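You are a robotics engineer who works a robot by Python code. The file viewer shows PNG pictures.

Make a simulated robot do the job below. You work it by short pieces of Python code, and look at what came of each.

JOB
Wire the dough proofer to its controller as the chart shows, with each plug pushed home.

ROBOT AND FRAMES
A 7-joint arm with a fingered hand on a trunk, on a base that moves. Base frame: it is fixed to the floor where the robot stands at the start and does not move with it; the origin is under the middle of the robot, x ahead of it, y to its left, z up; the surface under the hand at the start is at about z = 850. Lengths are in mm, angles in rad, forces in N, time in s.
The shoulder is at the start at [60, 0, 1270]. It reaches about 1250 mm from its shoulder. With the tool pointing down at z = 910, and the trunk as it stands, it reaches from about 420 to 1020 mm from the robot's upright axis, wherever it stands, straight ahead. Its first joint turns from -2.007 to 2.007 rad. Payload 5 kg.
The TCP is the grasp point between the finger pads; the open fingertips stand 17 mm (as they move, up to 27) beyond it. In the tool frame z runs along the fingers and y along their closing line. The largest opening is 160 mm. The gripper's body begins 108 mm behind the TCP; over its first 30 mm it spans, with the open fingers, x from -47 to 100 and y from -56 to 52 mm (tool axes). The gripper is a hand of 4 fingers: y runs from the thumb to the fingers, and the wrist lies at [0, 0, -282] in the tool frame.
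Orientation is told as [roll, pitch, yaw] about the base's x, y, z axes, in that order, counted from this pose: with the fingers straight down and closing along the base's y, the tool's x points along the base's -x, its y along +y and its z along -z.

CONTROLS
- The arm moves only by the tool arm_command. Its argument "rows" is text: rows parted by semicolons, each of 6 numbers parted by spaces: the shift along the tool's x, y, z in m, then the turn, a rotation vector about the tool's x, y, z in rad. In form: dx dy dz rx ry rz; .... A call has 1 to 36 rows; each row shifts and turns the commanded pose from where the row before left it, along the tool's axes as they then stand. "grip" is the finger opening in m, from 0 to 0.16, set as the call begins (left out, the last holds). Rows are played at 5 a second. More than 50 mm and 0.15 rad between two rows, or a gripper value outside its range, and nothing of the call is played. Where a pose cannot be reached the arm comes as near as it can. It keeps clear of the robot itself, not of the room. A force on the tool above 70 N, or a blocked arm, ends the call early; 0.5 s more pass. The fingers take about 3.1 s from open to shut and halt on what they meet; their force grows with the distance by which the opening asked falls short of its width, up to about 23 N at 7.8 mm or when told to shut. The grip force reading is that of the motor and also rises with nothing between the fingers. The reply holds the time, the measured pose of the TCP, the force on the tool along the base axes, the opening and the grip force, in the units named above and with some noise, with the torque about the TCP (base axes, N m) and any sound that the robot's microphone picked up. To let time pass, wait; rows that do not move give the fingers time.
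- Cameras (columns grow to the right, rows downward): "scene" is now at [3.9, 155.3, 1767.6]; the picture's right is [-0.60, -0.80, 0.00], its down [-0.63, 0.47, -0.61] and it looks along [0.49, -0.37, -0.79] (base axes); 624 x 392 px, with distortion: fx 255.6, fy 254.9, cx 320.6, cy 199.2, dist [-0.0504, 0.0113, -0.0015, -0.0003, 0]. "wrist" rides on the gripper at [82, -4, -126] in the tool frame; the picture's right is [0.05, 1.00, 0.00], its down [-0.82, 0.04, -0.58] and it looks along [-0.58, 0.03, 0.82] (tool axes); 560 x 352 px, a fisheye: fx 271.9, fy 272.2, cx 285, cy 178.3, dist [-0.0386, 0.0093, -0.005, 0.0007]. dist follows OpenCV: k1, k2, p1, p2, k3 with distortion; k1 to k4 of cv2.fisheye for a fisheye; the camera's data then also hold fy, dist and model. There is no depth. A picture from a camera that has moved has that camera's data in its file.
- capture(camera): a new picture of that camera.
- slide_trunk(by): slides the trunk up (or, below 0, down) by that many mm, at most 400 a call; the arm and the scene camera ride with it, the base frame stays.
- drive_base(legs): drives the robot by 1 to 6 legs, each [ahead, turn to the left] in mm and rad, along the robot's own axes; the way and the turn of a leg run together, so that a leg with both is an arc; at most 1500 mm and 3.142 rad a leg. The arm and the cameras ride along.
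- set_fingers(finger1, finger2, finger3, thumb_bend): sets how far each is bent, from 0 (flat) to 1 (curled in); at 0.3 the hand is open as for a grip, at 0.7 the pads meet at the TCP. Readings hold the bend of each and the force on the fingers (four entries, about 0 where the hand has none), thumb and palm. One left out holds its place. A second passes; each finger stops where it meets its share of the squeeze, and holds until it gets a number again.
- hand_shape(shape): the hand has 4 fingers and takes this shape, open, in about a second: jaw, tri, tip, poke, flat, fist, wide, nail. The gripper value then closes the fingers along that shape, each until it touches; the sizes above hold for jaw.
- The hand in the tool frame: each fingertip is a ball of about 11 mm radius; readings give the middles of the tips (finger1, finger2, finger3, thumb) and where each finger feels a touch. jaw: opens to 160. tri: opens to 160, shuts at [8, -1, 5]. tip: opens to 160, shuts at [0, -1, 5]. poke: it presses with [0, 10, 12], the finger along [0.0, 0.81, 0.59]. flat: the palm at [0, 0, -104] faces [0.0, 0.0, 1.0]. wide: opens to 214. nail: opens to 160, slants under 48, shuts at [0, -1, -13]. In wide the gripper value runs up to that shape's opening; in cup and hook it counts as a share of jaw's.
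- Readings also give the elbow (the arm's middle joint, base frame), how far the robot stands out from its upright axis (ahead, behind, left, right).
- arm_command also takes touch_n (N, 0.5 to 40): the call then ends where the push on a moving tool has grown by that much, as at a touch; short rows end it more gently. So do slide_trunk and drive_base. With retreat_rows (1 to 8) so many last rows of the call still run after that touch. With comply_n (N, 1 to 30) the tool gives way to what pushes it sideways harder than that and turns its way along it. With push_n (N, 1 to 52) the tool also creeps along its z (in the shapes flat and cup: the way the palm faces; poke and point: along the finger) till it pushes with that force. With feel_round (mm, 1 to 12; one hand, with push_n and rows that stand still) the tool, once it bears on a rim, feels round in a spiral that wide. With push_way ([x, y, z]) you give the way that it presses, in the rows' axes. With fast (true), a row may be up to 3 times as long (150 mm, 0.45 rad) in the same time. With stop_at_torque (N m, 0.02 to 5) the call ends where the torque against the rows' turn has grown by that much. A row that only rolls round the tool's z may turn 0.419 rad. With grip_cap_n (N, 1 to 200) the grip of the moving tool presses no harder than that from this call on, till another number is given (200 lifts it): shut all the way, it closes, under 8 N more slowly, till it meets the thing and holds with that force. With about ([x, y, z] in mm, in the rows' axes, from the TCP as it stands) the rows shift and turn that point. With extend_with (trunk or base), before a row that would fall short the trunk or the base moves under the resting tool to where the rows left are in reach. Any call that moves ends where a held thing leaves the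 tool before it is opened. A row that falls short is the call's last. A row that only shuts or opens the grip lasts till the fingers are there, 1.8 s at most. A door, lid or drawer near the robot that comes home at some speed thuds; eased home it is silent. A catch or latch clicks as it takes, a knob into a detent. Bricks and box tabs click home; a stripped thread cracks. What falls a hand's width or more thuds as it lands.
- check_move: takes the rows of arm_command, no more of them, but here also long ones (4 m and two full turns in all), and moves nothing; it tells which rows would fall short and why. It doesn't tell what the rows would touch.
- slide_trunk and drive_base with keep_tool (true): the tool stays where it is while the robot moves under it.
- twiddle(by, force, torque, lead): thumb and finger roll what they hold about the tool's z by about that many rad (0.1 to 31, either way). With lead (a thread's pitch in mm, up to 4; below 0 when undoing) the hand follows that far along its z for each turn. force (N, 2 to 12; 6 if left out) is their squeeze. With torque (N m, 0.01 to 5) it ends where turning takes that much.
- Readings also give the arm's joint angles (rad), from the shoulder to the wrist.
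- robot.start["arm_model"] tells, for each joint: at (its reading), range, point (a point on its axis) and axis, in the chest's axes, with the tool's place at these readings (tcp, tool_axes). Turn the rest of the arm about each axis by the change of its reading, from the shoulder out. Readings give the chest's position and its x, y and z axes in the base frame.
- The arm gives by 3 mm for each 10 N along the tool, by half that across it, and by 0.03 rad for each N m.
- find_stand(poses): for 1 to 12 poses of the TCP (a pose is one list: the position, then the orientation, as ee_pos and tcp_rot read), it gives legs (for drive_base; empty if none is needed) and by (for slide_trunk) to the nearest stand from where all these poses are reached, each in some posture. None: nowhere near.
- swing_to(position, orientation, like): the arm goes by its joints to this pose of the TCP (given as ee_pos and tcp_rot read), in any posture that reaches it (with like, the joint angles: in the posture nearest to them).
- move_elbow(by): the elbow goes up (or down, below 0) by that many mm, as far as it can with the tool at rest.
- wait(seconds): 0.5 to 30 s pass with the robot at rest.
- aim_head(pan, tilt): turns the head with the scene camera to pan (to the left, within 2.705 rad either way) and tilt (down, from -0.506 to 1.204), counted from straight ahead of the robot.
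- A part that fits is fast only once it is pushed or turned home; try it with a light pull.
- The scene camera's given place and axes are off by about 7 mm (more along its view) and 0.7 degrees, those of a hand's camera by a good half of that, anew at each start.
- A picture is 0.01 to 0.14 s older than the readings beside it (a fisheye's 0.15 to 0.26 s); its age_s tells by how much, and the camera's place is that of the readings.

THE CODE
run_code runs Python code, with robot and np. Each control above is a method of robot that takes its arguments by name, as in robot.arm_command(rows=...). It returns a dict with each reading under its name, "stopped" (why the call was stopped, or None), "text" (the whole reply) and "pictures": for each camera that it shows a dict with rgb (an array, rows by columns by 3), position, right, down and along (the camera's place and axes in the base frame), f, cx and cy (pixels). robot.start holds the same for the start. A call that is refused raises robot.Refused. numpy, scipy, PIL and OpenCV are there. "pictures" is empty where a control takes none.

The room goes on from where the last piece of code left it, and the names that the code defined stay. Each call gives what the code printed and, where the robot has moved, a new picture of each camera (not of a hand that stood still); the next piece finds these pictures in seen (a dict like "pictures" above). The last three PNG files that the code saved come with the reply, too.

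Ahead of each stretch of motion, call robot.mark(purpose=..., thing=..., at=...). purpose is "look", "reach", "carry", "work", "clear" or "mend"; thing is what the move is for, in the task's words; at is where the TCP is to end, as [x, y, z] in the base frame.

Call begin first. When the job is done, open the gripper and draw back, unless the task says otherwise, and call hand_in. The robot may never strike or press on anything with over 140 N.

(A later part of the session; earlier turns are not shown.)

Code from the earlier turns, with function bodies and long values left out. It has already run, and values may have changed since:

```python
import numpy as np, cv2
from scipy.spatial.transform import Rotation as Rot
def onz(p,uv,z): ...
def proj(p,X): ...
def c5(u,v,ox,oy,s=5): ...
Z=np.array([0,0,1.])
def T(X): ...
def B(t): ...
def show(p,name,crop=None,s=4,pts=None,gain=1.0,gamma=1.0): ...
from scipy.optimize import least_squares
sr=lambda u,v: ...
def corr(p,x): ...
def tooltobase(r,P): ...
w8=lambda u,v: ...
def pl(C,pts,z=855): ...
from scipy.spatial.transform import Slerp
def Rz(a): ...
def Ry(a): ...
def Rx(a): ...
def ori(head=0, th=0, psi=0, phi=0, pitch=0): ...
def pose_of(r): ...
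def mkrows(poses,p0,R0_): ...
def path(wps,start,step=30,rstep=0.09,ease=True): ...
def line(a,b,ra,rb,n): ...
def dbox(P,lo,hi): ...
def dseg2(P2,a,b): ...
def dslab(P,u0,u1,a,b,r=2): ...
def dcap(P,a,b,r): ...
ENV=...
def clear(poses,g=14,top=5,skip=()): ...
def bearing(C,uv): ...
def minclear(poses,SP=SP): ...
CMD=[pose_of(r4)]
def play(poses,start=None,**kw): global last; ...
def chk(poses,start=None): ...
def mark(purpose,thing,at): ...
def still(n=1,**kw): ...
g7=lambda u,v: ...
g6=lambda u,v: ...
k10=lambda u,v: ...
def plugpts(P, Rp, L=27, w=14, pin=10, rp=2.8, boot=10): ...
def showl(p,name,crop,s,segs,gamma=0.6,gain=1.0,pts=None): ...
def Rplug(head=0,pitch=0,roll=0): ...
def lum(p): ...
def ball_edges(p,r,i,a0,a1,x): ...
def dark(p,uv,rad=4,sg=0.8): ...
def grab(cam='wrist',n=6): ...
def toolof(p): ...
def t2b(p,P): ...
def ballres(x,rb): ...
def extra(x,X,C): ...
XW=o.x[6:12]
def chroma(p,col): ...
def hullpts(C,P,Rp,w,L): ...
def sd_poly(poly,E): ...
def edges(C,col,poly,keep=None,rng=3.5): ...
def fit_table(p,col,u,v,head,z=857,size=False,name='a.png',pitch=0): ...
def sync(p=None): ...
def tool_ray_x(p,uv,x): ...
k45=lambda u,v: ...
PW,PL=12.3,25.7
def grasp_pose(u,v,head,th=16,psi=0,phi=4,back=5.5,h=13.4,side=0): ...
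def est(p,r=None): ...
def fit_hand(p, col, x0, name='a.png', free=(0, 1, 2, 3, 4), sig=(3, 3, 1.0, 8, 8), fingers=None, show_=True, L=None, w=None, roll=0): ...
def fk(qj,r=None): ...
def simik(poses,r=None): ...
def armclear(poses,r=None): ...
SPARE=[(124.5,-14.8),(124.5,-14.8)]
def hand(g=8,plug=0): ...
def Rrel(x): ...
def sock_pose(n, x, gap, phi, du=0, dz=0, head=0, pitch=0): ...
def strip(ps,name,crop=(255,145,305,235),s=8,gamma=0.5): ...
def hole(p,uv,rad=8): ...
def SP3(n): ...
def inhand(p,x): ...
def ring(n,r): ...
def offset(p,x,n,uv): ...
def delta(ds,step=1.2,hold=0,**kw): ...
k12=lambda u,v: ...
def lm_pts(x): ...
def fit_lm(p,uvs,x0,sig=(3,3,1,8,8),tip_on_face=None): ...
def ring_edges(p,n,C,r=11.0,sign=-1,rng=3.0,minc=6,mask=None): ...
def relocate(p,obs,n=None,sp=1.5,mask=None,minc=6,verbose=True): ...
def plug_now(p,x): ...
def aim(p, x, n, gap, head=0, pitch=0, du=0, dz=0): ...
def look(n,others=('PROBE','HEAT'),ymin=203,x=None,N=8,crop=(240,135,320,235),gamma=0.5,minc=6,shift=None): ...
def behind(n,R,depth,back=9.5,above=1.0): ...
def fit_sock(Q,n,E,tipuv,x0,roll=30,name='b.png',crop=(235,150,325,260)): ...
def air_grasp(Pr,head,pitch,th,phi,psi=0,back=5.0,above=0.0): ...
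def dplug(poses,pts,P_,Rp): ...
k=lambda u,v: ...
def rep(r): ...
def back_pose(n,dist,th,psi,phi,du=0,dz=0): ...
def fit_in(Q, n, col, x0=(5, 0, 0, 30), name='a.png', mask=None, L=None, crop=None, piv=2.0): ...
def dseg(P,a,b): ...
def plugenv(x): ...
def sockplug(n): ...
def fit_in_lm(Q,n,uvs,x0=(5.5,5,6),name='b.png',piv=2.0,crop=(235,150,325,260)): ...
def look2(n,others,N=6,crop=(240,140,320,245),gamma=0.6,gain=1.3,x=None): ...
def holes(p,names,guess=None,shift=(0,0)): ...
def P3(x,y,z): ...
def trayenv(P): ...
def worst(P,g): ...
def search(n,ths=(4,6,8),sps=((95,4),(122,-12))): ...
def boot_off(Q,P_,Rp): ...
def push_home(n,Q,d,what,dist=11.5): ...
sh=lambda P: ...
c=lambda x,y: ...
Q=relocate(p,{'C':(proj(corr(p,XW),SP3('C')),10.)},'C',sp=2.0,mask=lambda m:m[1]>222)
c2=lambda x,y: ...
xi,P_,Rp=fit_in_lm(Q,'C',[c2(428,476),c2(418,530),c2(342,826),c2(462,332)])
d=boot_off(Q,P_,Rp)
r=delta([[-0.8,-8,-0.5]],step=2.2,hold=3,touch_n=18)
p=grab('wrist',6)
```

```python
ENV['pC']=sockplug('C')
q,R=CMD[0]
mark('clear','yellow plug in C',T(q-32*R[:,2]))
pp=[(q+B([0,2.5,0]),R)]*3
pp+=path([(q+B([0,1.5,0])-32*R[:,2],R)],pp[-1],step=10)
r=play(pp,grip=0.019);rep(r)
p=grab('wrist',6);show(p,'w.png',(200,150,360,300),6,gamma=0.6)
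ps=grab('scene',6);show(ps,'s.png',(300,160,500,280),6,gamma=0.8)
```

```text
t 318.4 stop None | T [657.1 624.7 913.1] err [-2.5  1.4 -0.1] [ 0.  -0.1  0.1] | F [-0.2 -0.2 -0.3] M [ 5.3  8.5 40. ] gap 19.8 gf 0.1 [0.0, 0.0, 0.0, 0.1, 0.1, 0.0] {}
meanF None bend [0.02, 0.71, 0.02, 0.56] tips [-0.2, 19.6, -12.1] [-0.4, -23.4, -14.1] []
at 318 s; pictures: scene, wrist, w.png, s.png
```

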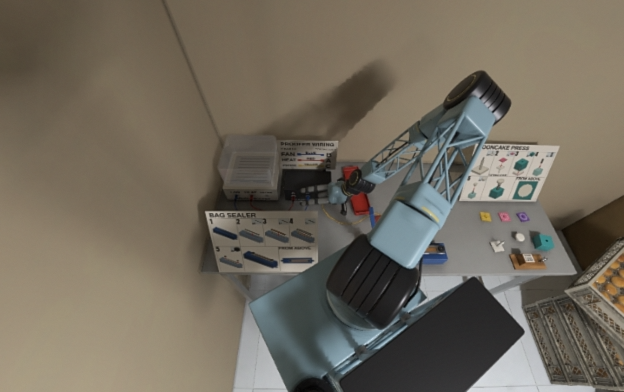

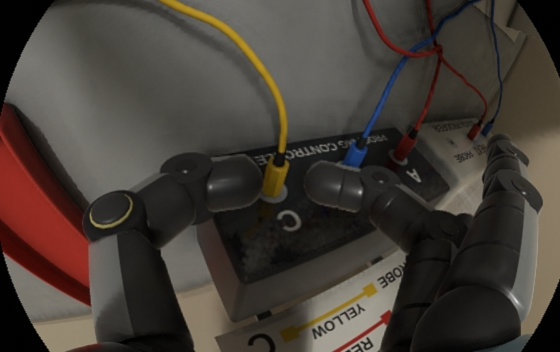

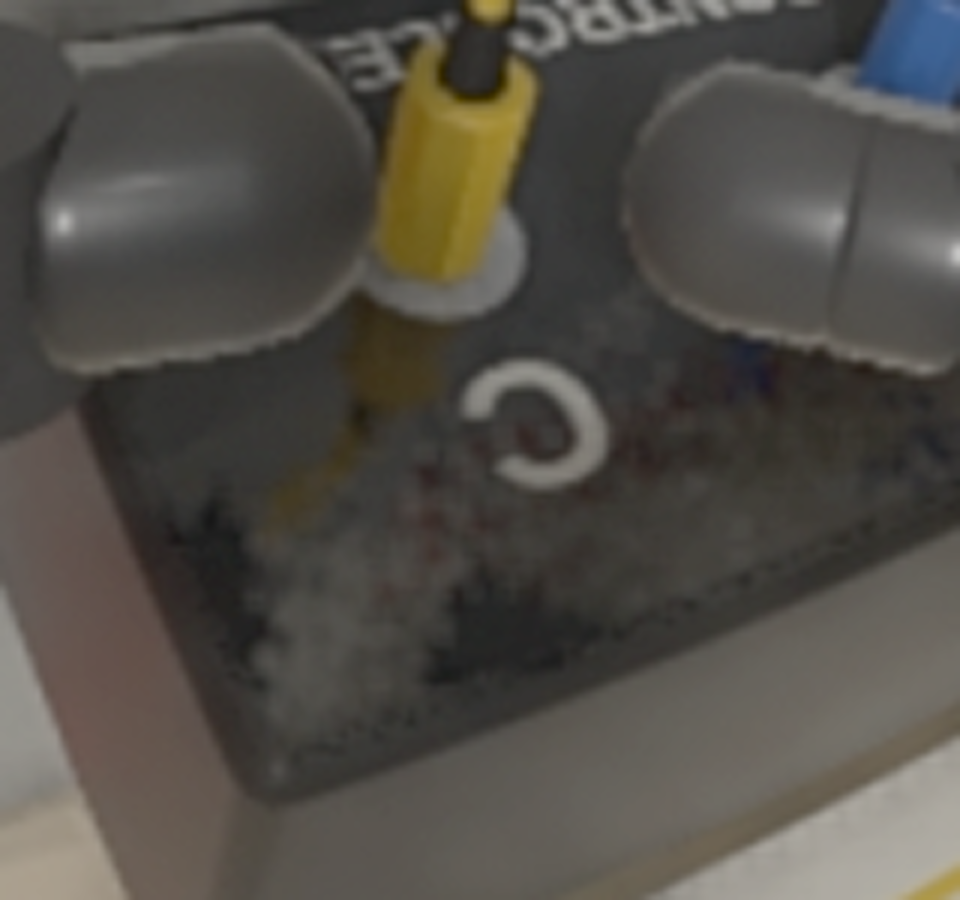

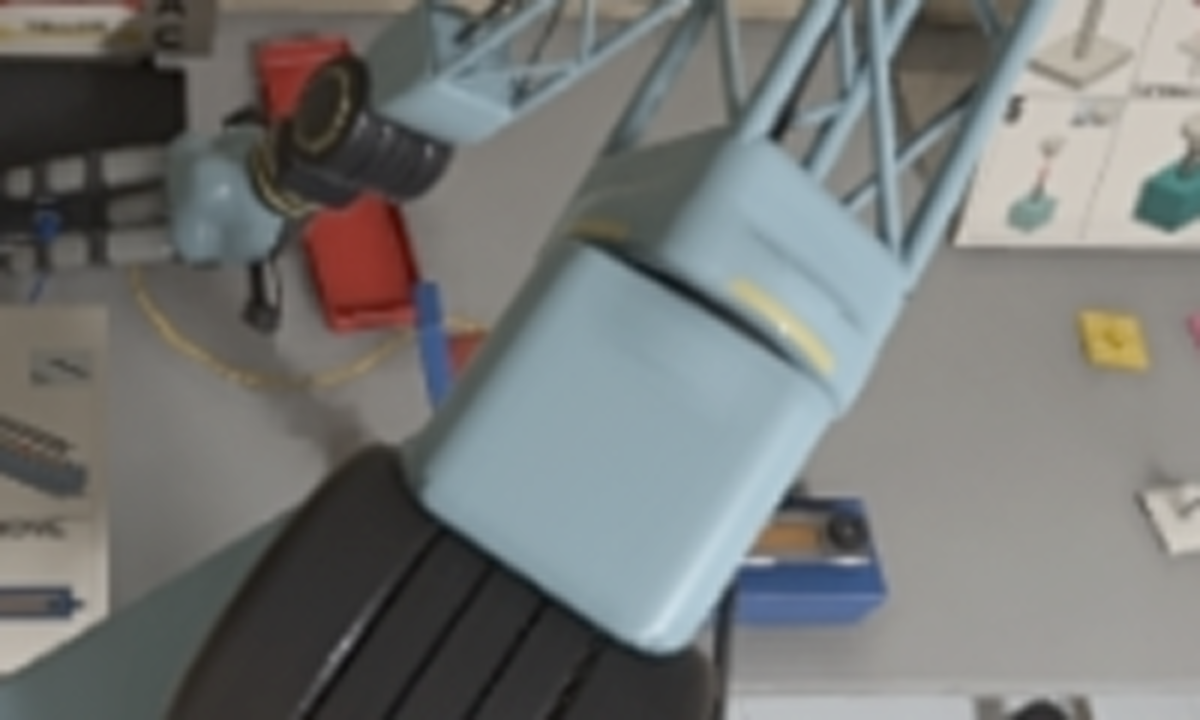

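```python
SPARE[:]=[(124,-14),(124,-14)]
Rg=ori(-40,5,0,3)
sl=Slerp([0,1],Rot.from_matrix(np.array([CMD[0][1],Rg])))
wps=[(B([600,620,975]),sl(0.12).as_matrix()),(B([450,630,1020]),sl(0.4).as_matrix()),(B([260,625,1015]),sl(0.75).as_matrix()),(B([105,610,975]),Rg)]
pp=path(wps,CMD[0],step=36)
print(len(pp),clear(pp,20,top=5),armclear(pp));chk(pp)
```

```text
19 ['th/ctrl 27@0', 'f2/pC 34@0', 'th/pC 35@0', 'f2/ctrl 35@0', 'f3/ctrl 49@0'] ([('lever', (65, 0)), ('card', (143, 0)), ('chart', (170, 0))], [1.47, 1.04, 0.16, 1.71, -0.24, 0.32, -1.47], array([ 230.4,  392.8, 1660.2]))
every row is in reach
fingertips at the last pose, as now bent (base frame): [[680.0, -172.0, 995.0], [589.0, -233.0, 989.0], [697.0, -230.0, 1000.0], [548.0, -246.0, 989.0]]
at 318 s; pictures: scene, wrist
```

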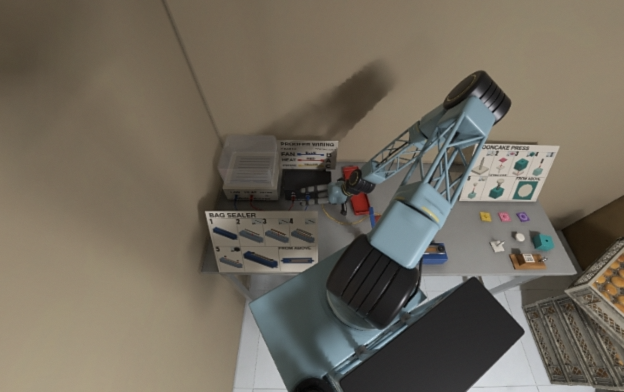

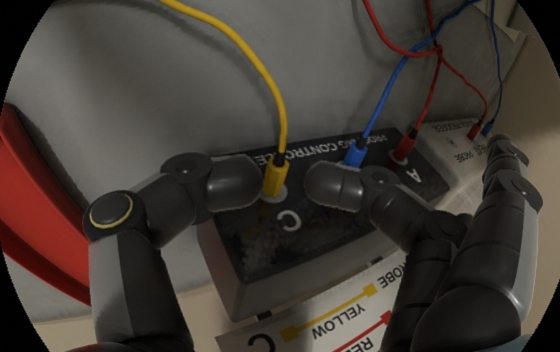

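```python
mark('reach','yellow plug for PROBE',[105,610,975])
r=play(pp);rep(r)
p=grab('wrist',6);show(p,'w.png',None,2,gamma=0.8)
ps=grab('scene',6);show(ps,'s.png',(300,160,500,280),6,gamma=0.8)
```

```text
t 322.7 stop None | T [101.7 613.1 977.2] err [-3.3  3.1  2.2] [-0.3 -0.2  0.1] | F [ 0.3 -0.6 -0.4] M [ -8.5   5.3 -20. ] gap 19.8 gf 0.0 [0.1, 0.0, 0.0, 0.1, 0.0, 0.0] {}
meanF None bend [0.02, 0.71, 0.02, 0.56] tips [-0.2, 19.6, -12.1] [-0.4, -23.4, -14.1] []
at 323 s; pictures: scene, wrist, w.png, s.png
```

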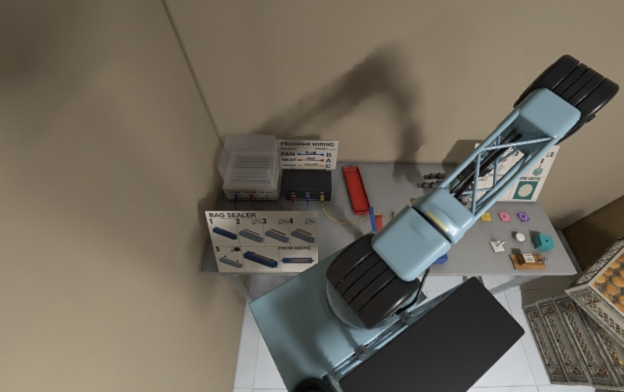

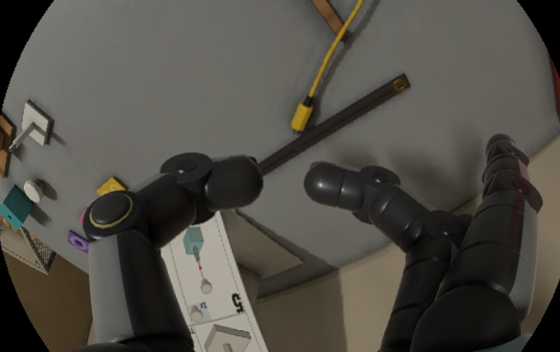

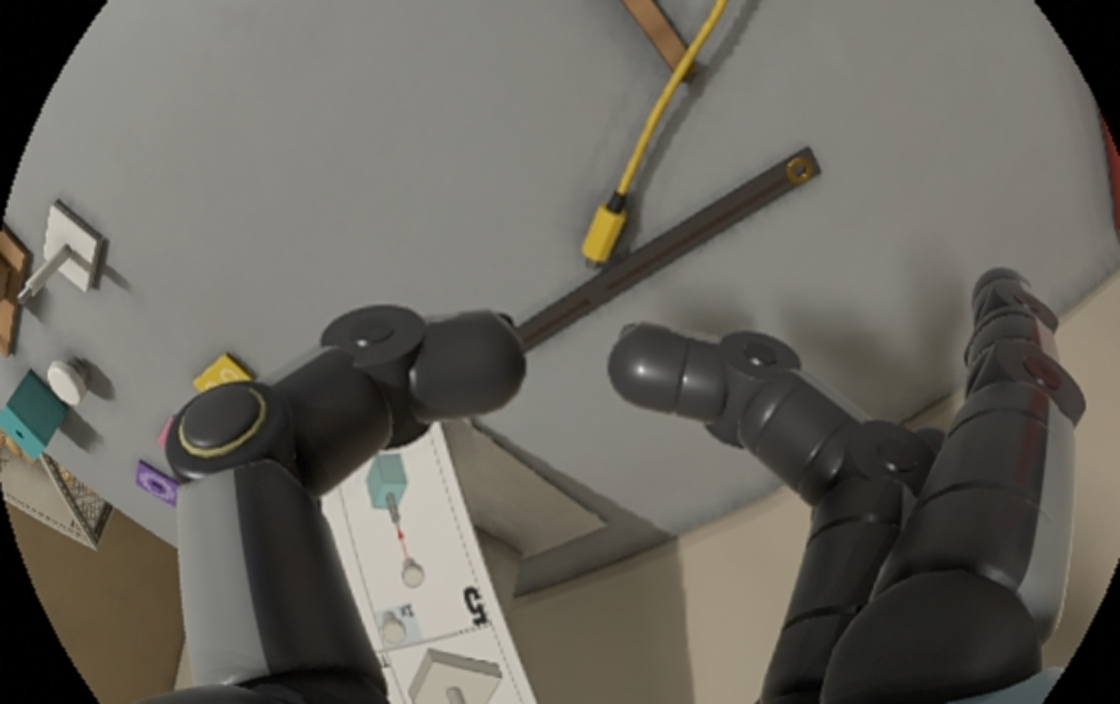

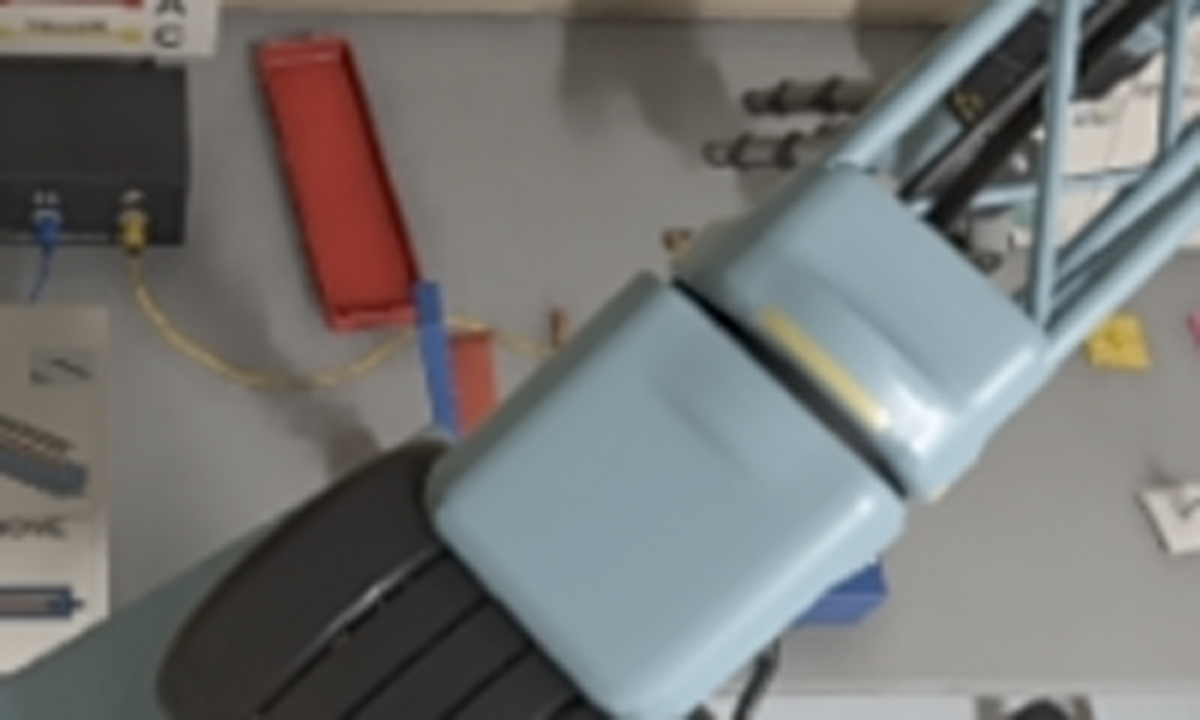

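```python
p=grab('wrist',10);C=corr(p,XW)
a=T(onz(C,(306.5,105),857));b=T(onz(C,(297.5,128),857));print(a,b,np.degrees(np.arctan2(b[0]-a[0],b[1]-a[1])))
y1=fit_table(p,'yellow',a[0],a[1],np.degrees(np.arctan2(b[0]-a[0],b[1]-a[1])),name='a.png')
show(p,'w.png',(250,10,430,180),6,gamma=0.7)
for px in [(403.5,73),(410.5,86),(258,164),(262,174),(300,133.5),(345,37)]:
    print(px,T(onz(C,px,852)))
```

```text
[111.5 643.  857. ] [ 90.1 658.5 857. ] -54.1761343716404
fit [111.63, 642.17, -56.37, 12.3, 25.7] n 45 rms 0.51
(403.5, 73) [210.8 671.3 852. ]
(410.5, 86) [211.7 688.6 852. ]
(258, 164) [ 28.3 671.2 852. ]
(262, 174) [ 22.6 685.  852. ]
(300, 133.5) [ 87. 668. 852.]
(345, 37) [177.9 608.9 852. ]
at 323 s; pictures: a.png, w.png
```

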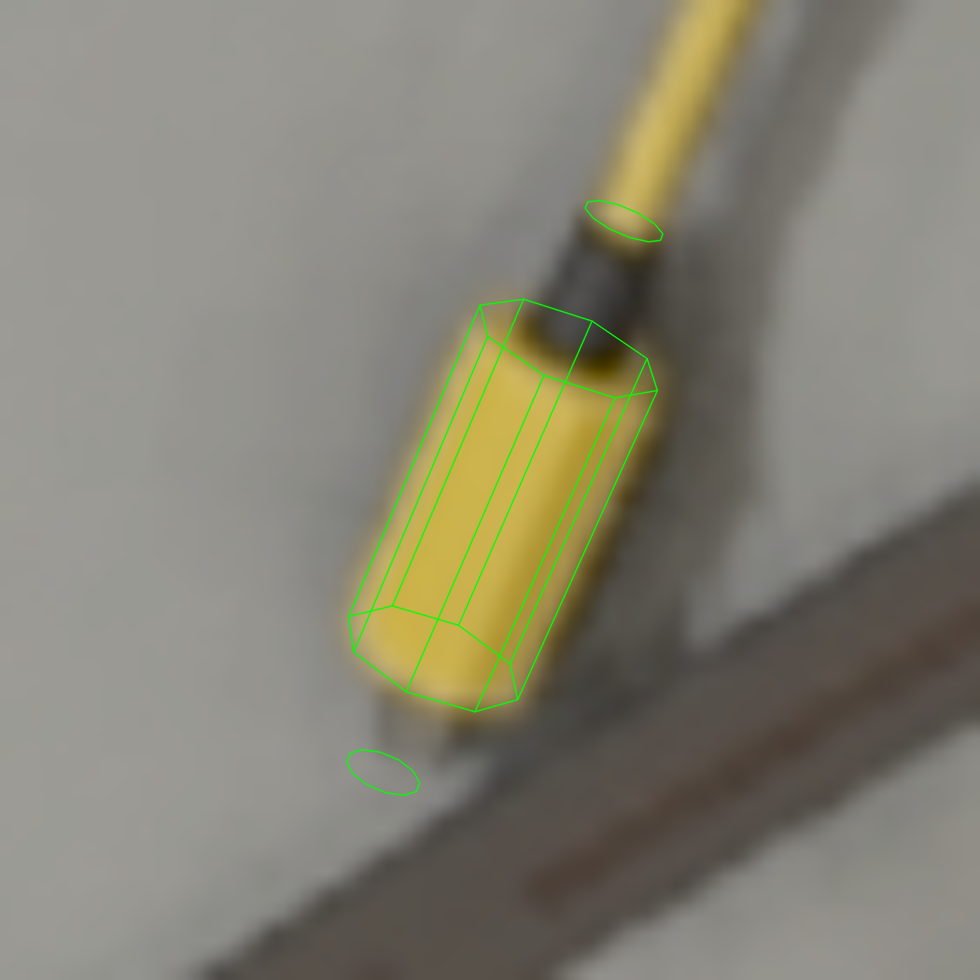

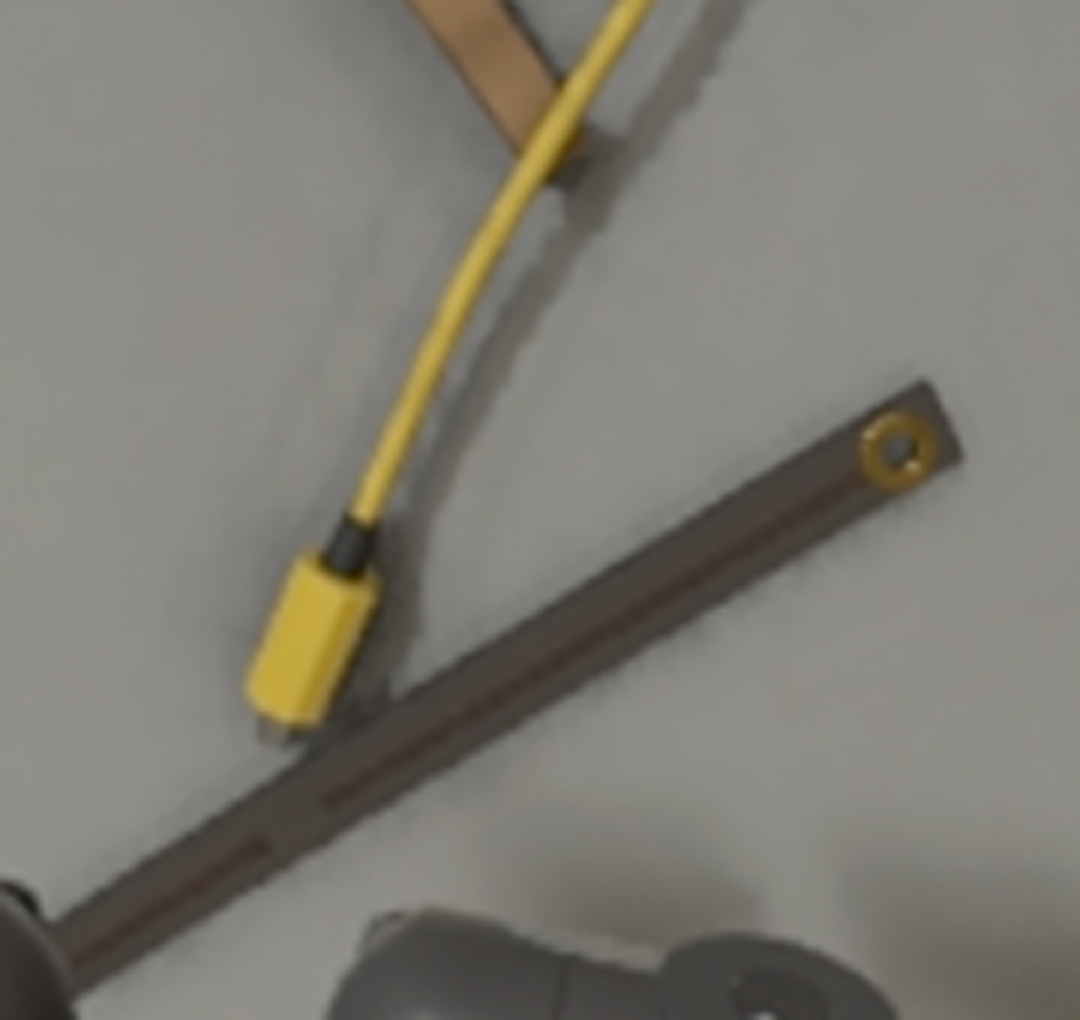

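```python
Wy=p
CMD[0]=toolof(p)
G=grasp_pose(y1[0],y1[1],y1[2],4.5,0,2.5,4.8,13,side=0.6)
H_=(G[0]+26*Z,G[1])
mark('reach','yellow plug for PROBE',T(G[0]))
pp=path([H_],CMD[0],step=22)
print(clear(pp,19,top=4),armclear(pp))
r=play(pp+[H_],grip=0.019);rep(r)
p=grab('wrist',8)
y1b=fit_table(p,'yellow',y1[0],y1[1],y1[2],name='a.png')
show(p,'w.png',(220,80,400,240),6,gamma=0.7)
```

```text
['th/table 27@6', 'f2/table 28@6', 'f1/table 32@6', 'f3/table 37@6'] ([('moon', (189, 6)), ('lever', (219, 6)), ('card', (387, 6))], [1.34, 1.23, 0.06, 1.54, -0.13, 0.29, -1.23], array([ 244.4,  456.1, 1570.7]))
t 324.8 stop None | T [107.8 646.7 876.9] err [-0.3 -0.1 -0.4] [0.2 0.3 0.4] | F [ 0.7 -0.1 -0.5] M [16.  25.4 20. ] gap 19.8 gf 0.0 [0.1, 0.1, 0.0, 0.0, 0.0, 0.1] {}
meanF None bend [0.02, 0.71, 0.02, 0.56] tips [-0.2, 19.6, -12.1] [-0.4, -23.4, -14.1] []
fit [112.05, 642.0, -53.56, 12.52, 25.7] n 66 rms 1.09
at 325 s; pictures: scene, wrist, a.png, w.png
```

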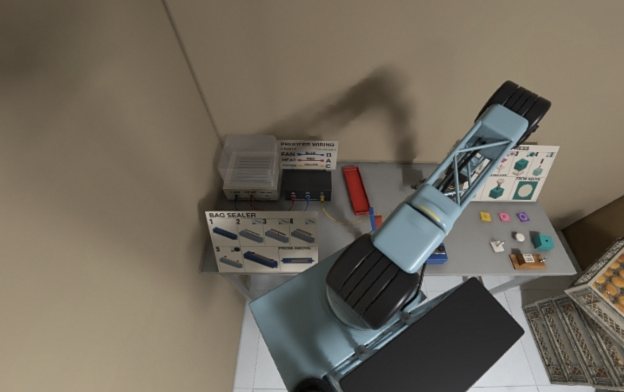

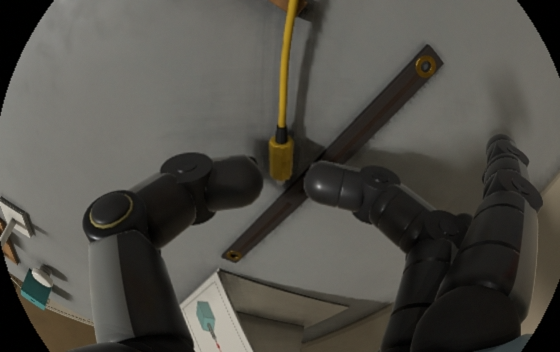

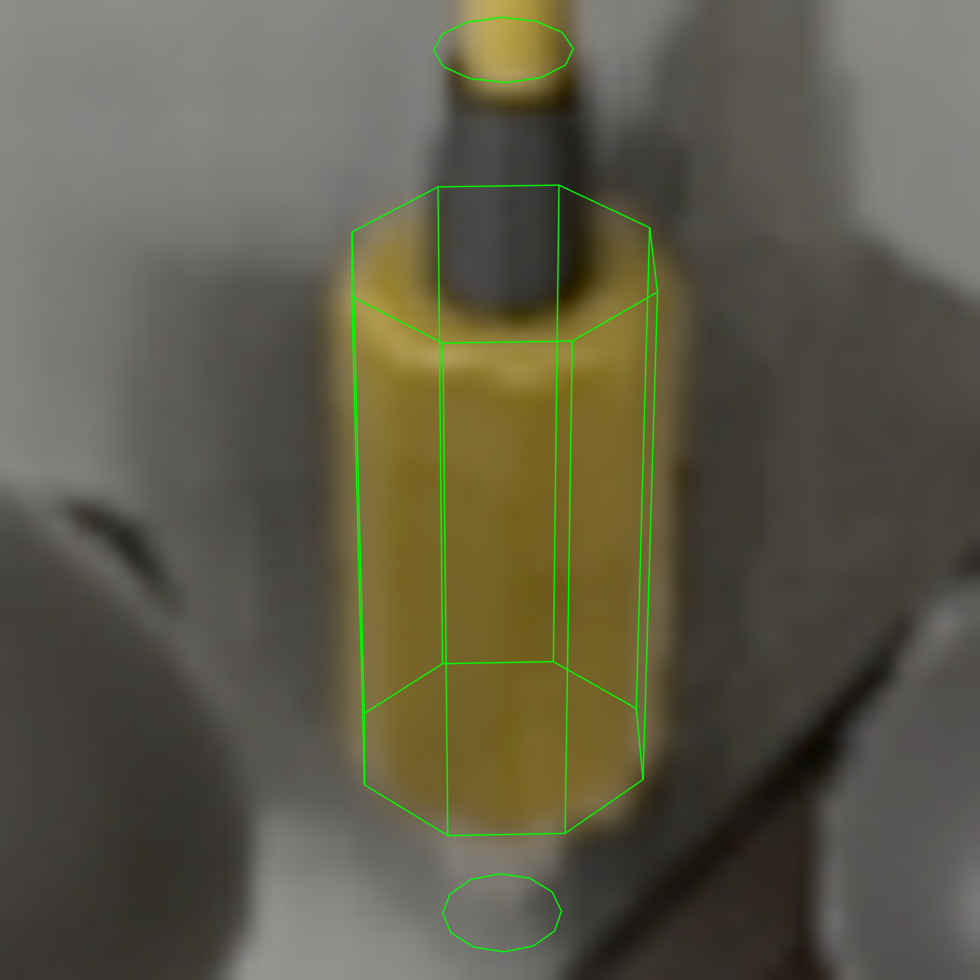

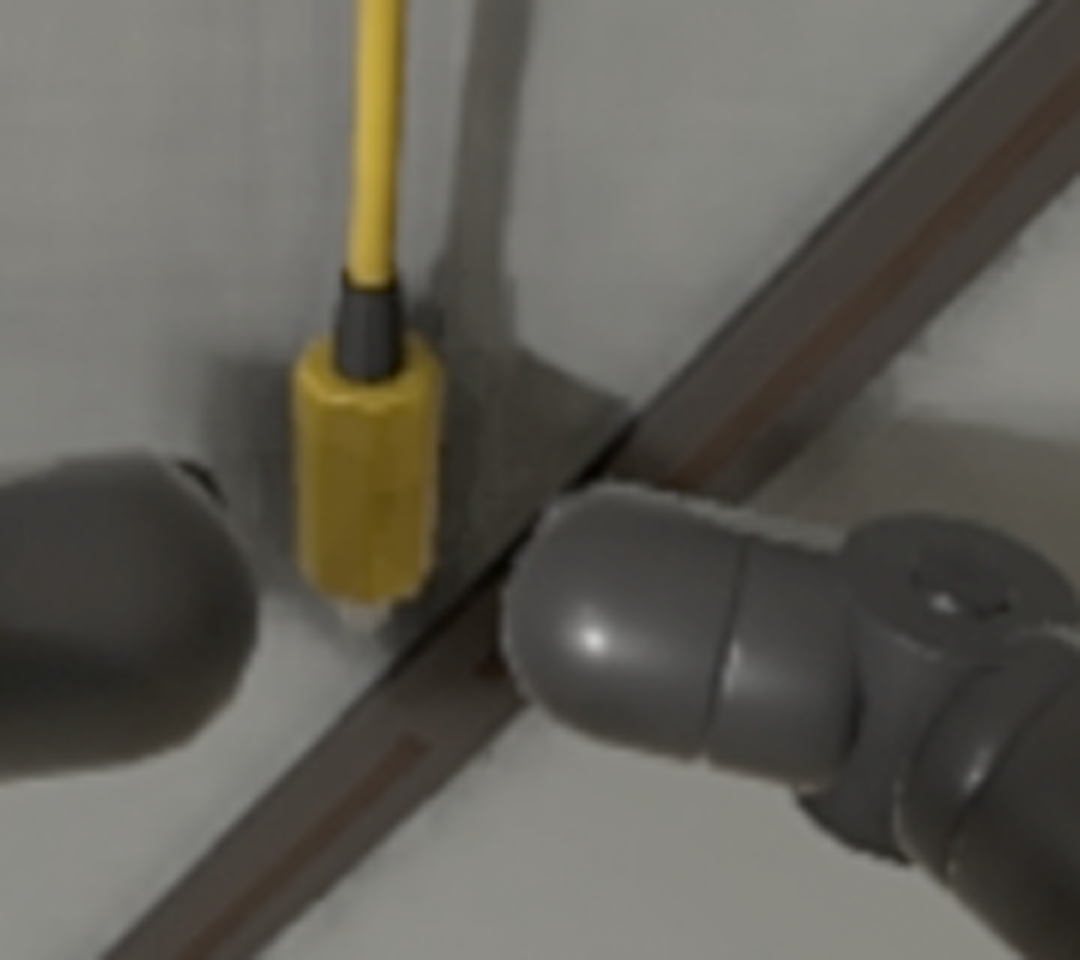

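```python
Lm=np.array([[0,0,3.6],[0.4,0,PW/2],[PL,0,PW/2+0.2],[-10,0,2.4]])
o2=np.array([c5(*x,220,80,6) for x in [(368,378),(368,406),(365,603),(372,288)]])
o1=np.array([c5(*x,250,10,6) for x in [(341,573),(338,582),(283,722),(362,521)]])
C1_,C2_=corr(Wy,XW),corr(p,XW)
def res(x,con):
    Rp=Rplug(x[3],x[4]);P=Lm@Rp.T+B(x[:3]);r_=[((proj(C2_,P)-o2)/0.5).ravel(),((proj(C1_,P+x[5:8])-o1)/0.5).ravel(),x[5:8]/1.0]
    if con: r_.append([((B(x[:3])+PL*Rp[:,0])[2]-857.2)/0.4])
    return np.concatenate(r_)
for con in (0,1):
    o=least_squares(res,[112,642,857,-55,0,0,0,0],args=(con,));print(o.x.round(2),np.sqrt(np.diag(np.linalg.inv(o.jac.T@o.jac))),o.fun[:16]*0.5)
xy=o.x
showl(C2_,'a.png',np.array((250,110,320,195)),12,plugpts(B(xy[:3]),Rplug(xy[3],xy[4]),L=PL,w=PW,rp=2.0),gamma=0.7)
```

```text
[111.7 642.6 856.8 -54.8  -1.9  -0.8   0.3  -0.1] [1.4 1.2 2.8 0.6 2.  0.7 0.7 0.9] [ 0.1  0.8  0.2 -0.7 -0.3  0.1 -0.2 -0.2 -0.3  0.5  0.3  0.7  0.4 -0.7
 -0.2 -0.4]
[112.5 641.9 858.4 -54.7  -2.7  -1.1   0.   -0.1] [0.4 0.4 0.8 0.6 1.4 0.4 0.5 0.9] [ 0.1  0.8  0.2 -0.6 -0.3  0.2 -0.2 -0.3 -0.3  0.5  0.3  0.7  0.3 -0.7
 -0.1 -0.4]
at 325 s; pictures: a.png
```

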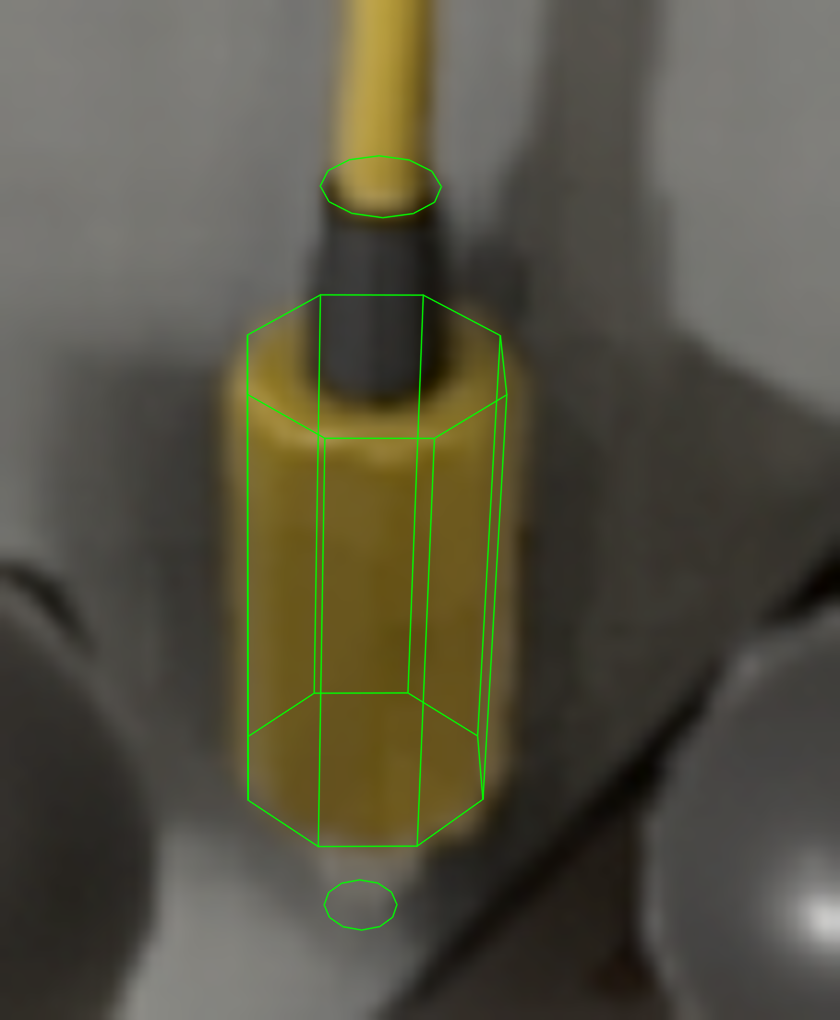

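```python
G=grasp_pose(112.6,641.8,-54.7,4,0,2.8,4.8,13,side=0.6)
CMD[0]=toolof(p)
mark('reach','yellow plug for PROBE',T(G[0])-[0,0,3])
pp=path([(G[0]+6*Z,G[1]),G],CMD[0],step=6,rstep=0.05,ease=False)+path([(G[0]-5*Z,G[1])],G,step=1.3,ease=False)
r=play(pp,grip=0.018,touch_n=2.5);rep(r)
p=grab('wrist',4);show(p,'w.png',(225,120,405,260),6,gamma=0.7)
```

```text
t 327.0 stop stopped in row 9: the force on the tool changed by as much as was asked; the commanded pose now lies on the row's line, as far along as the tool got | T [108.  646.4 849.8] err [-1.3 -0.1  3.5] [ 0.1 -0.2 -0.2] | F [-0.6 -0.3  0.9] M [-21.4 -33.8  30. ] gap 18.4 gf 0.0 [0.0, 0.0, 0.1, 0.1, 0.7, 0.0] {'touch': [None, None, None, [0.4, -21.9, -1.1]]}
meanF None bend [0.02, 0.71, 0.02, 0.56] tips [0.2, 18.8, -11.6] [0.1, -21.2, -13.5] []
at 327 s; pictures: scene, wrist, w.png
```

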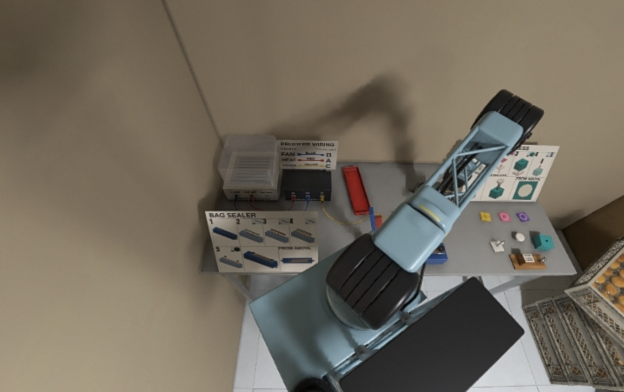

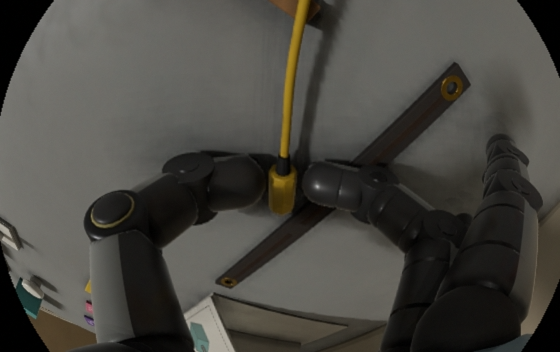

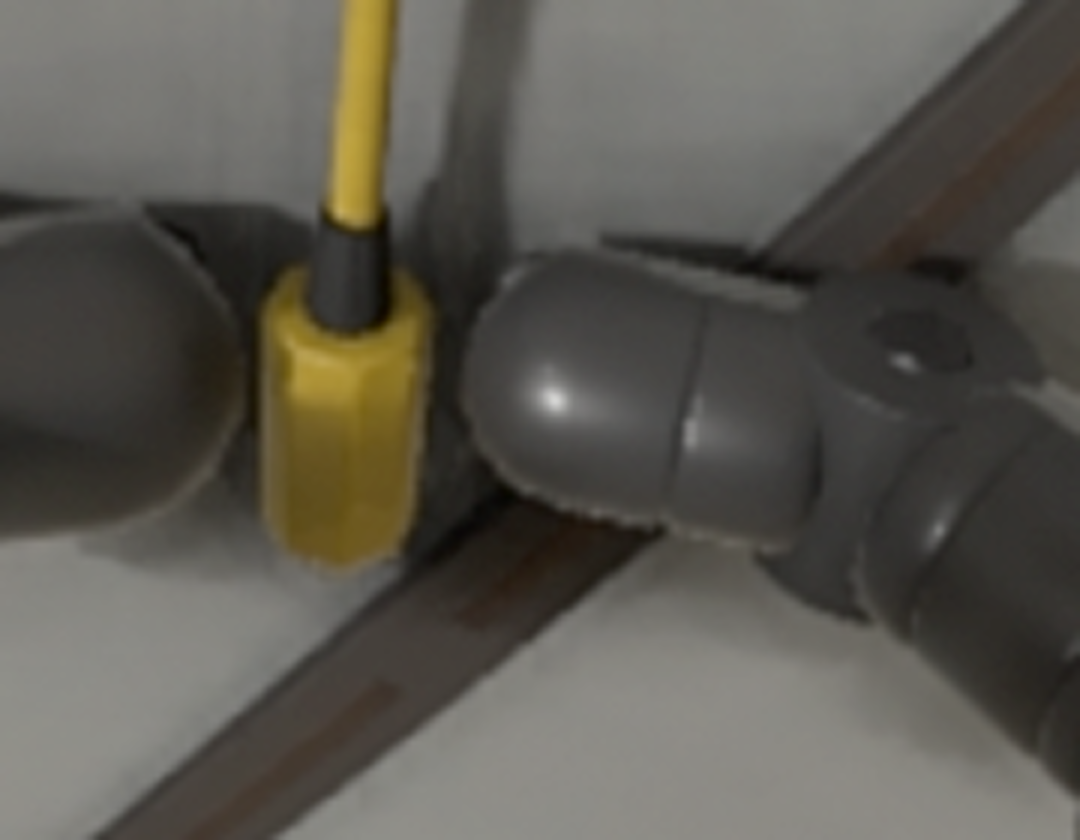

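```python
show(p,'w.png',(240,140,320,235),10,gamma=0.7)
c6=lambda x,y:c5(x,y,225,120,6)
obs=[c6(347,336),c6(345,372),c6(338,573),None,c6(355,228)]
for z0 in (-8.5,-10,-11.5,-13):
    x_=fit_lm(p,obs,[5,-2,z0,0,7],sig=(5,3,0.1,8,15))
    P_,Rp=inhand(p,x_);print('   rear',T(P_),'front z',(P_+PL*Rp[:,0])[2],'pitch',np.degrees(np.arcsin(Rp[2,0])))
```

```text
lm [2.95, -1.62, -8.51, -0.76, 5.41] +- [0.2 0.1 0.1 0.6 0.9] res [ 0.1  0.7  0.4 -1.7 -0.2  0.1 -0.4  0.8]
   rear [110.8 642.6 856.7] front z 856.1441097424059 pitch -1.2353261631924048
lm [4.03, -1.67, -10.01, -0.78, 6.28] +- [0.2 0.1 0.1 0.6 0.8] res [ 0.1  0.7  0.4 -1.6 -0.2  0.1 -0.4  0.7]
   rear [111.7 641.8 858.1] front z 857.1704464853055 pitch -2.098409468957819
lm [5.12, -1.72, -11.51, -0.8, 7.13] +- [0.2 0.1 0.1 0.6 0.8] res [ 0.1  0.7  0.4 -1.5 -0.2  0.1 -0.4  0.6]
   rear [112.6 641.  859.5] front z 858.2019077985741 pitch -2.9507362271428264
lm [6.2, -1.77, -13.0, -0.82, 7.98] +- [0.2 0.1 0.1 0.5 0.8] res [ 0.1  0.7  0.4 -1.4 -0.2  0.1 -0.4  0.5]
   rear [113.5 640.2 860.9] front z 859.2383427492908 pitch -3.7927968719567464
at 327 s; pictures: w.png
```

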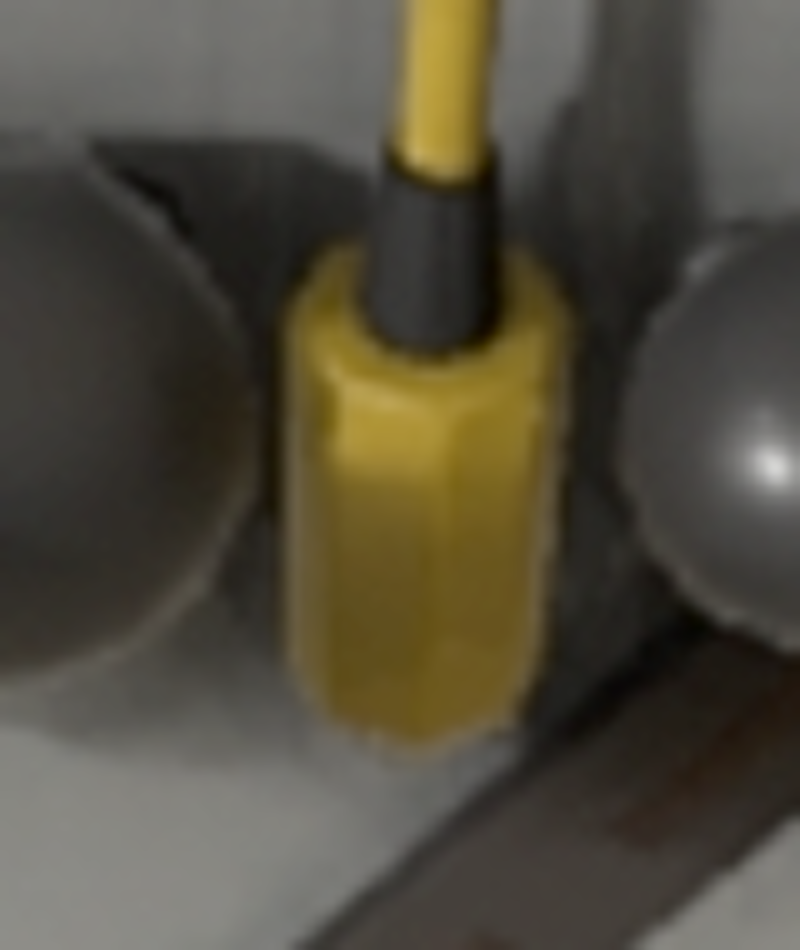

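```python
q,R=CMD[0];q1=q+1.0*Rplug(-54.7)[:,0]
r=play([(q1,R)]*3,grip=0,grip_cap_n=4.5,push_n=2.5);rep(r)
CMD[0]=pose_of(r)
mark('carry','yellow plug to socket PROBE',[940,632,890])
r=delta([[0,0,30]],step=8);rep(r)
r=still(1,grip=0,grip_cap_n=9);rep(r)
p=grab('wrist',4);show(p,'w.png',(240,140,320,235),10,gamma=0.7)
```

```text
t 328.2 stop None | T [106.9 647.5 848.8] err [-0.3  0.5 -1. ] [-0.  -0.  -0.1] | F [-0.4 -1.   0.5] M [-13.8  -3.1 -10. ] gap 9.0 gf 4.1 [0.4, 3.5, 0.1, 0.1, 3.5, 0.0] {'touch': [[31.4, 114.7, 2.1], [0.4, 4.6, -11.9], None, [0.2, -8.0, -10.5]]}
meanF [-0.1  0.1  0.2] bend [0.1, 0.73, 0.09, 0.58] tips [-0.2, 14.1, -12.3] [0.4, -17.4, -13.5] []
t 329.4 stop None | T [109.  646.5 880.8] err [ 2.1 -1.   2. ] [0. 0. 0.] | F [-0.8 -0.1  0. ] M [-46.7 -17.8 -30. ] gap 9.0 gf 4.2 [0.0, 3.5, 0.0, 0.0, 3.5, 0.0] {'touch': [None, [0.1, 5.6, -11.5], None, [0.1, -8.1, -11.4]]}
meanF None bend [0.2, 0.73, 0.21, 0.58] tips [-0.2, 14.1, -12.3] [0.4, -17.4, -13.5] []
t 330.1 stop None | T [109.  646.7 880.6] err [ 2.1 -0.8  1.8] [0. 0. 0.] | F [-0.6  0.2 -0.2] M [ 16.9 -10.7 -40. ] gap 8.1 gf 9.3 [0.0, 7.8, 0.1, 0.0, 7.6, 0.0] {'touch': [None, [0.8, 6.3, -11.1], None, [-0.1, -7.6, -12.2]]}
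meanF [0.5 0.2 0.1] bend [0.25, 0.73, 0.25, 0.59] tips [-0.2, 14.1, -12.3] [-0.7, -16.9, -13.8] []
at 330 s; pictures: scene, wrist, w.png
```

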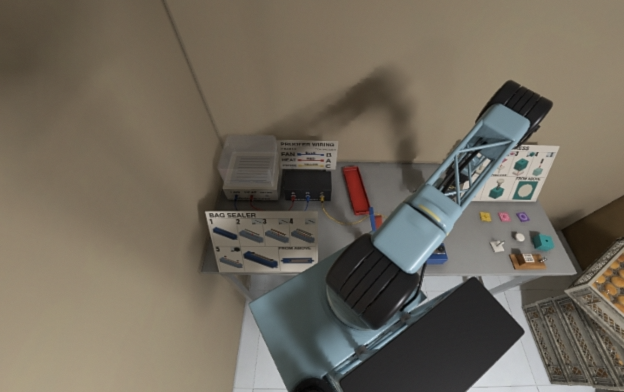

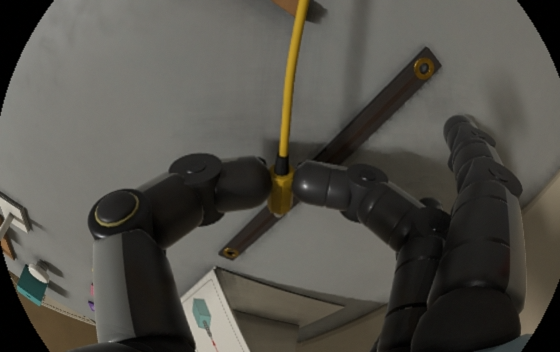

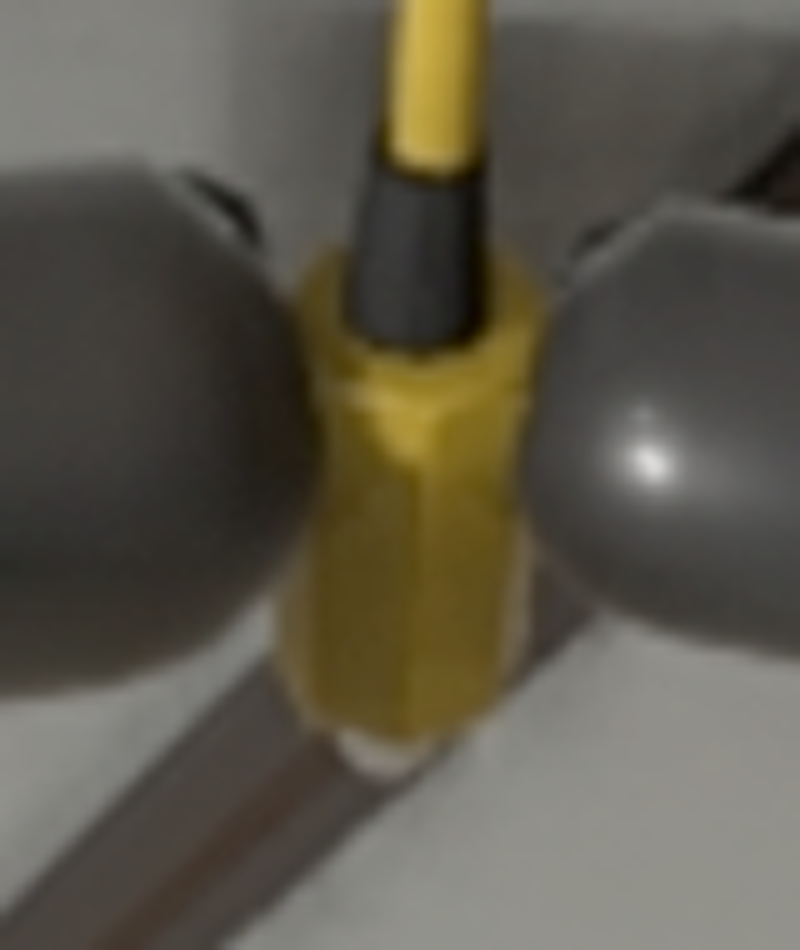

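```python
xh=fit_lm(p,[c(416,354),c(415,408),c(400,742),None,c(430,178)],[5,-2,-11,0,6],sig=(3,3,0.7,8,8))
showl(corr(p,XW),'a.png',np.array((240,140,320,235)),10,plugpts(*inhand(p,xh),L=PL,w=PW,rp=2.0),gamma=0.7)
SPARE[:]=[(124,-14),(124,-14)]
ENV['pH']
res=[]
for pitch in (1,3,5):
  for head in (-2,0,2,4,6):
    for phi in (24,27,30,32,34,36):
        P1=sock_pose('PROBE',xh,5.0,phi,head=head,pitch=pitch)
        res.append((round(worst(P1,7)[0],1),head,phi,pitch))
for t in sorted(res,reverse=True)[:25]:
    print(t,clear([sock_pose('PROBE',xh,5.0,t[2],head=t[1],pitch=t[3])],7,top=4))
```

```text
lm [5.34, -2.29, -11.14, -0.46, 8.22] +- [0.5 0.1 0.7 0.6 0.9] res [ 0.2  0.6  0.2 -0.9 -0.1  0.  -0.3  0.3]
(np.float64(7.6), 6, 30, 5) ['th/prf 8@0', 'f3/prf 8@0', 'palm/ctrl 8@0', 'th/ctrl 10@0']
(np.float64(7.5), 2, 32, 5) ['f3/prf 7@0', 'palm/ctrl 8@0', 'th/prf 10@0', 'f3/hood 11@0']
(np.float64(6.9), 2, 32, 3) ['palm/ctrl 7@0', 'f3/prf 7@0', 'f3/hood 8@0', 'th/prf 11@0']
(np.float64(6.8), 0, 32, 5) ['f3/prf 7@0', 'f3/hood 7@0', 'palm/ctrl 9@0', 'th/prf 12@0']
(np.float64(6.7), 0, 34, 5) ['palm/ctrl 7@0', 'f3/hood 8@0', 'f3/prf 10@0', 'th/prf 12@0']
(np.float64(6.3), 6, 30, 3) ['f3/prf 6@0', 'th/prf 8@0', 'palm/ctrl 8@0', 'th/ctrl 10@0']
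(np.float64(6.1), 4, 32, 5) ['palm/ctrl 6@0', 'f3/prf 9@0', 'th/prf 9@0', 'th/ctrl 13@0']
(np.float64(5.8), 4, 32, 3) ['palm/ctrl 6@0', 'f3/prf 8@0', 'th/prf 10@0', 'f3/hood 12@0']
(np.float64(5.7), 4, 32, 1) ['palm/ctrl 6@0', 'f3/prf 7@0', 'f3/hood 9@0', 'palm/hood 10@0']
(np.float64(5.7), 2, 32, 1) ['f3/hood 6@0', 'palm/ctrl 6@0', 'f3/prf 7@0', 'palm/hood 11@0']
(np.float64(5.5), 6, 32, 1) ['palm/ctrl 5@0', 'palm/hood 8@0', 'f3/prf 8@0', 'th/prf 9@0']
(np.float64(5.5), 4, 30, 5) ['f3/prf 6@0', 'th/prf 9@0', 'palm/ctrl 9@0', 'th/ctrl 13@0']
(np.float64(5.2), 6, 30, 1) ['f3/prf 5@0', 'palm/hood 8@0', 'th/prf 9@0', 'palm/ctrl 9@0']
(np.float64(5.1), 6, 32, 3) ['palm/ctrl 5@0', 'th/prf 8@0', 'f3/prf 9@0', 'th/ctrl 10@0']
(np.float64(5.0), 6, 32, 5) ['palm/ctrl 5@0', 'th/prf 8@0', 'th/ctrl 10@0', 'f3/prf 11@0']
(np.float64(4.8), 0, 34, 3) ['f3/hood 5@0', 'palm/ctrl 6@0', 'f3/prf 10@0', 'th/prf 12@0']
(np.float64(4.7), 2, 34, 5) ['palm/ctrl 5@0', 'th/prf 10@0', 'f3/prf 11@0', 'f3/hood 11@0']
(np.float64(4.7), 0, 32, 3) ['f3/hood 5@0', 'f3/prf 7@0', 'palm/ctrl 8@0', 'th/prf 12@0']
(np.float64(4.6), 4, 30, 3) ['f3/prf 5@0', 'palm/ctrl 9@0', 'th/prf 10@0', 'f3/hood 12@0']
(np.float64(4.4), -2, 36, 5) ['f3/hood 4@0', 'palm/ctrl 7@0', 'th/prf 13@0', 'th/table 13@0']
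(np.float64(4.2), 0, 36, 5) ['palm/ctrl 4@0', 'f3/hood 8@0', 'th/prf 12@0', 'th/table 13@0']
(np.float64(4.0), 2, 30, 5) ['f3/prf 4@0', 'palm/ctrl 10@0', 'th/prf 10@0', 'f3/hood 11@0']
(np.float64(4.0), -2, 34, 5) ['f3/hood 4@0', 'palm/ctrl 9@0', 'f3/prf 10@0', 'th/prf 13@0']
(np.float64(3.9), 4, 30, 1) ['f3/prf 4@0', 'palm/ctrl 9@0', 'palm/hood 9@0', 'f3/hood 9@0']
(np.float64(3.9), 2, 34, 3) ['palm/ctrl 4@0', 'f3/hood 8@0', 'f3/prf 11@0', 'th/prf 11@0']
at 330 s; pictures: a.png
```

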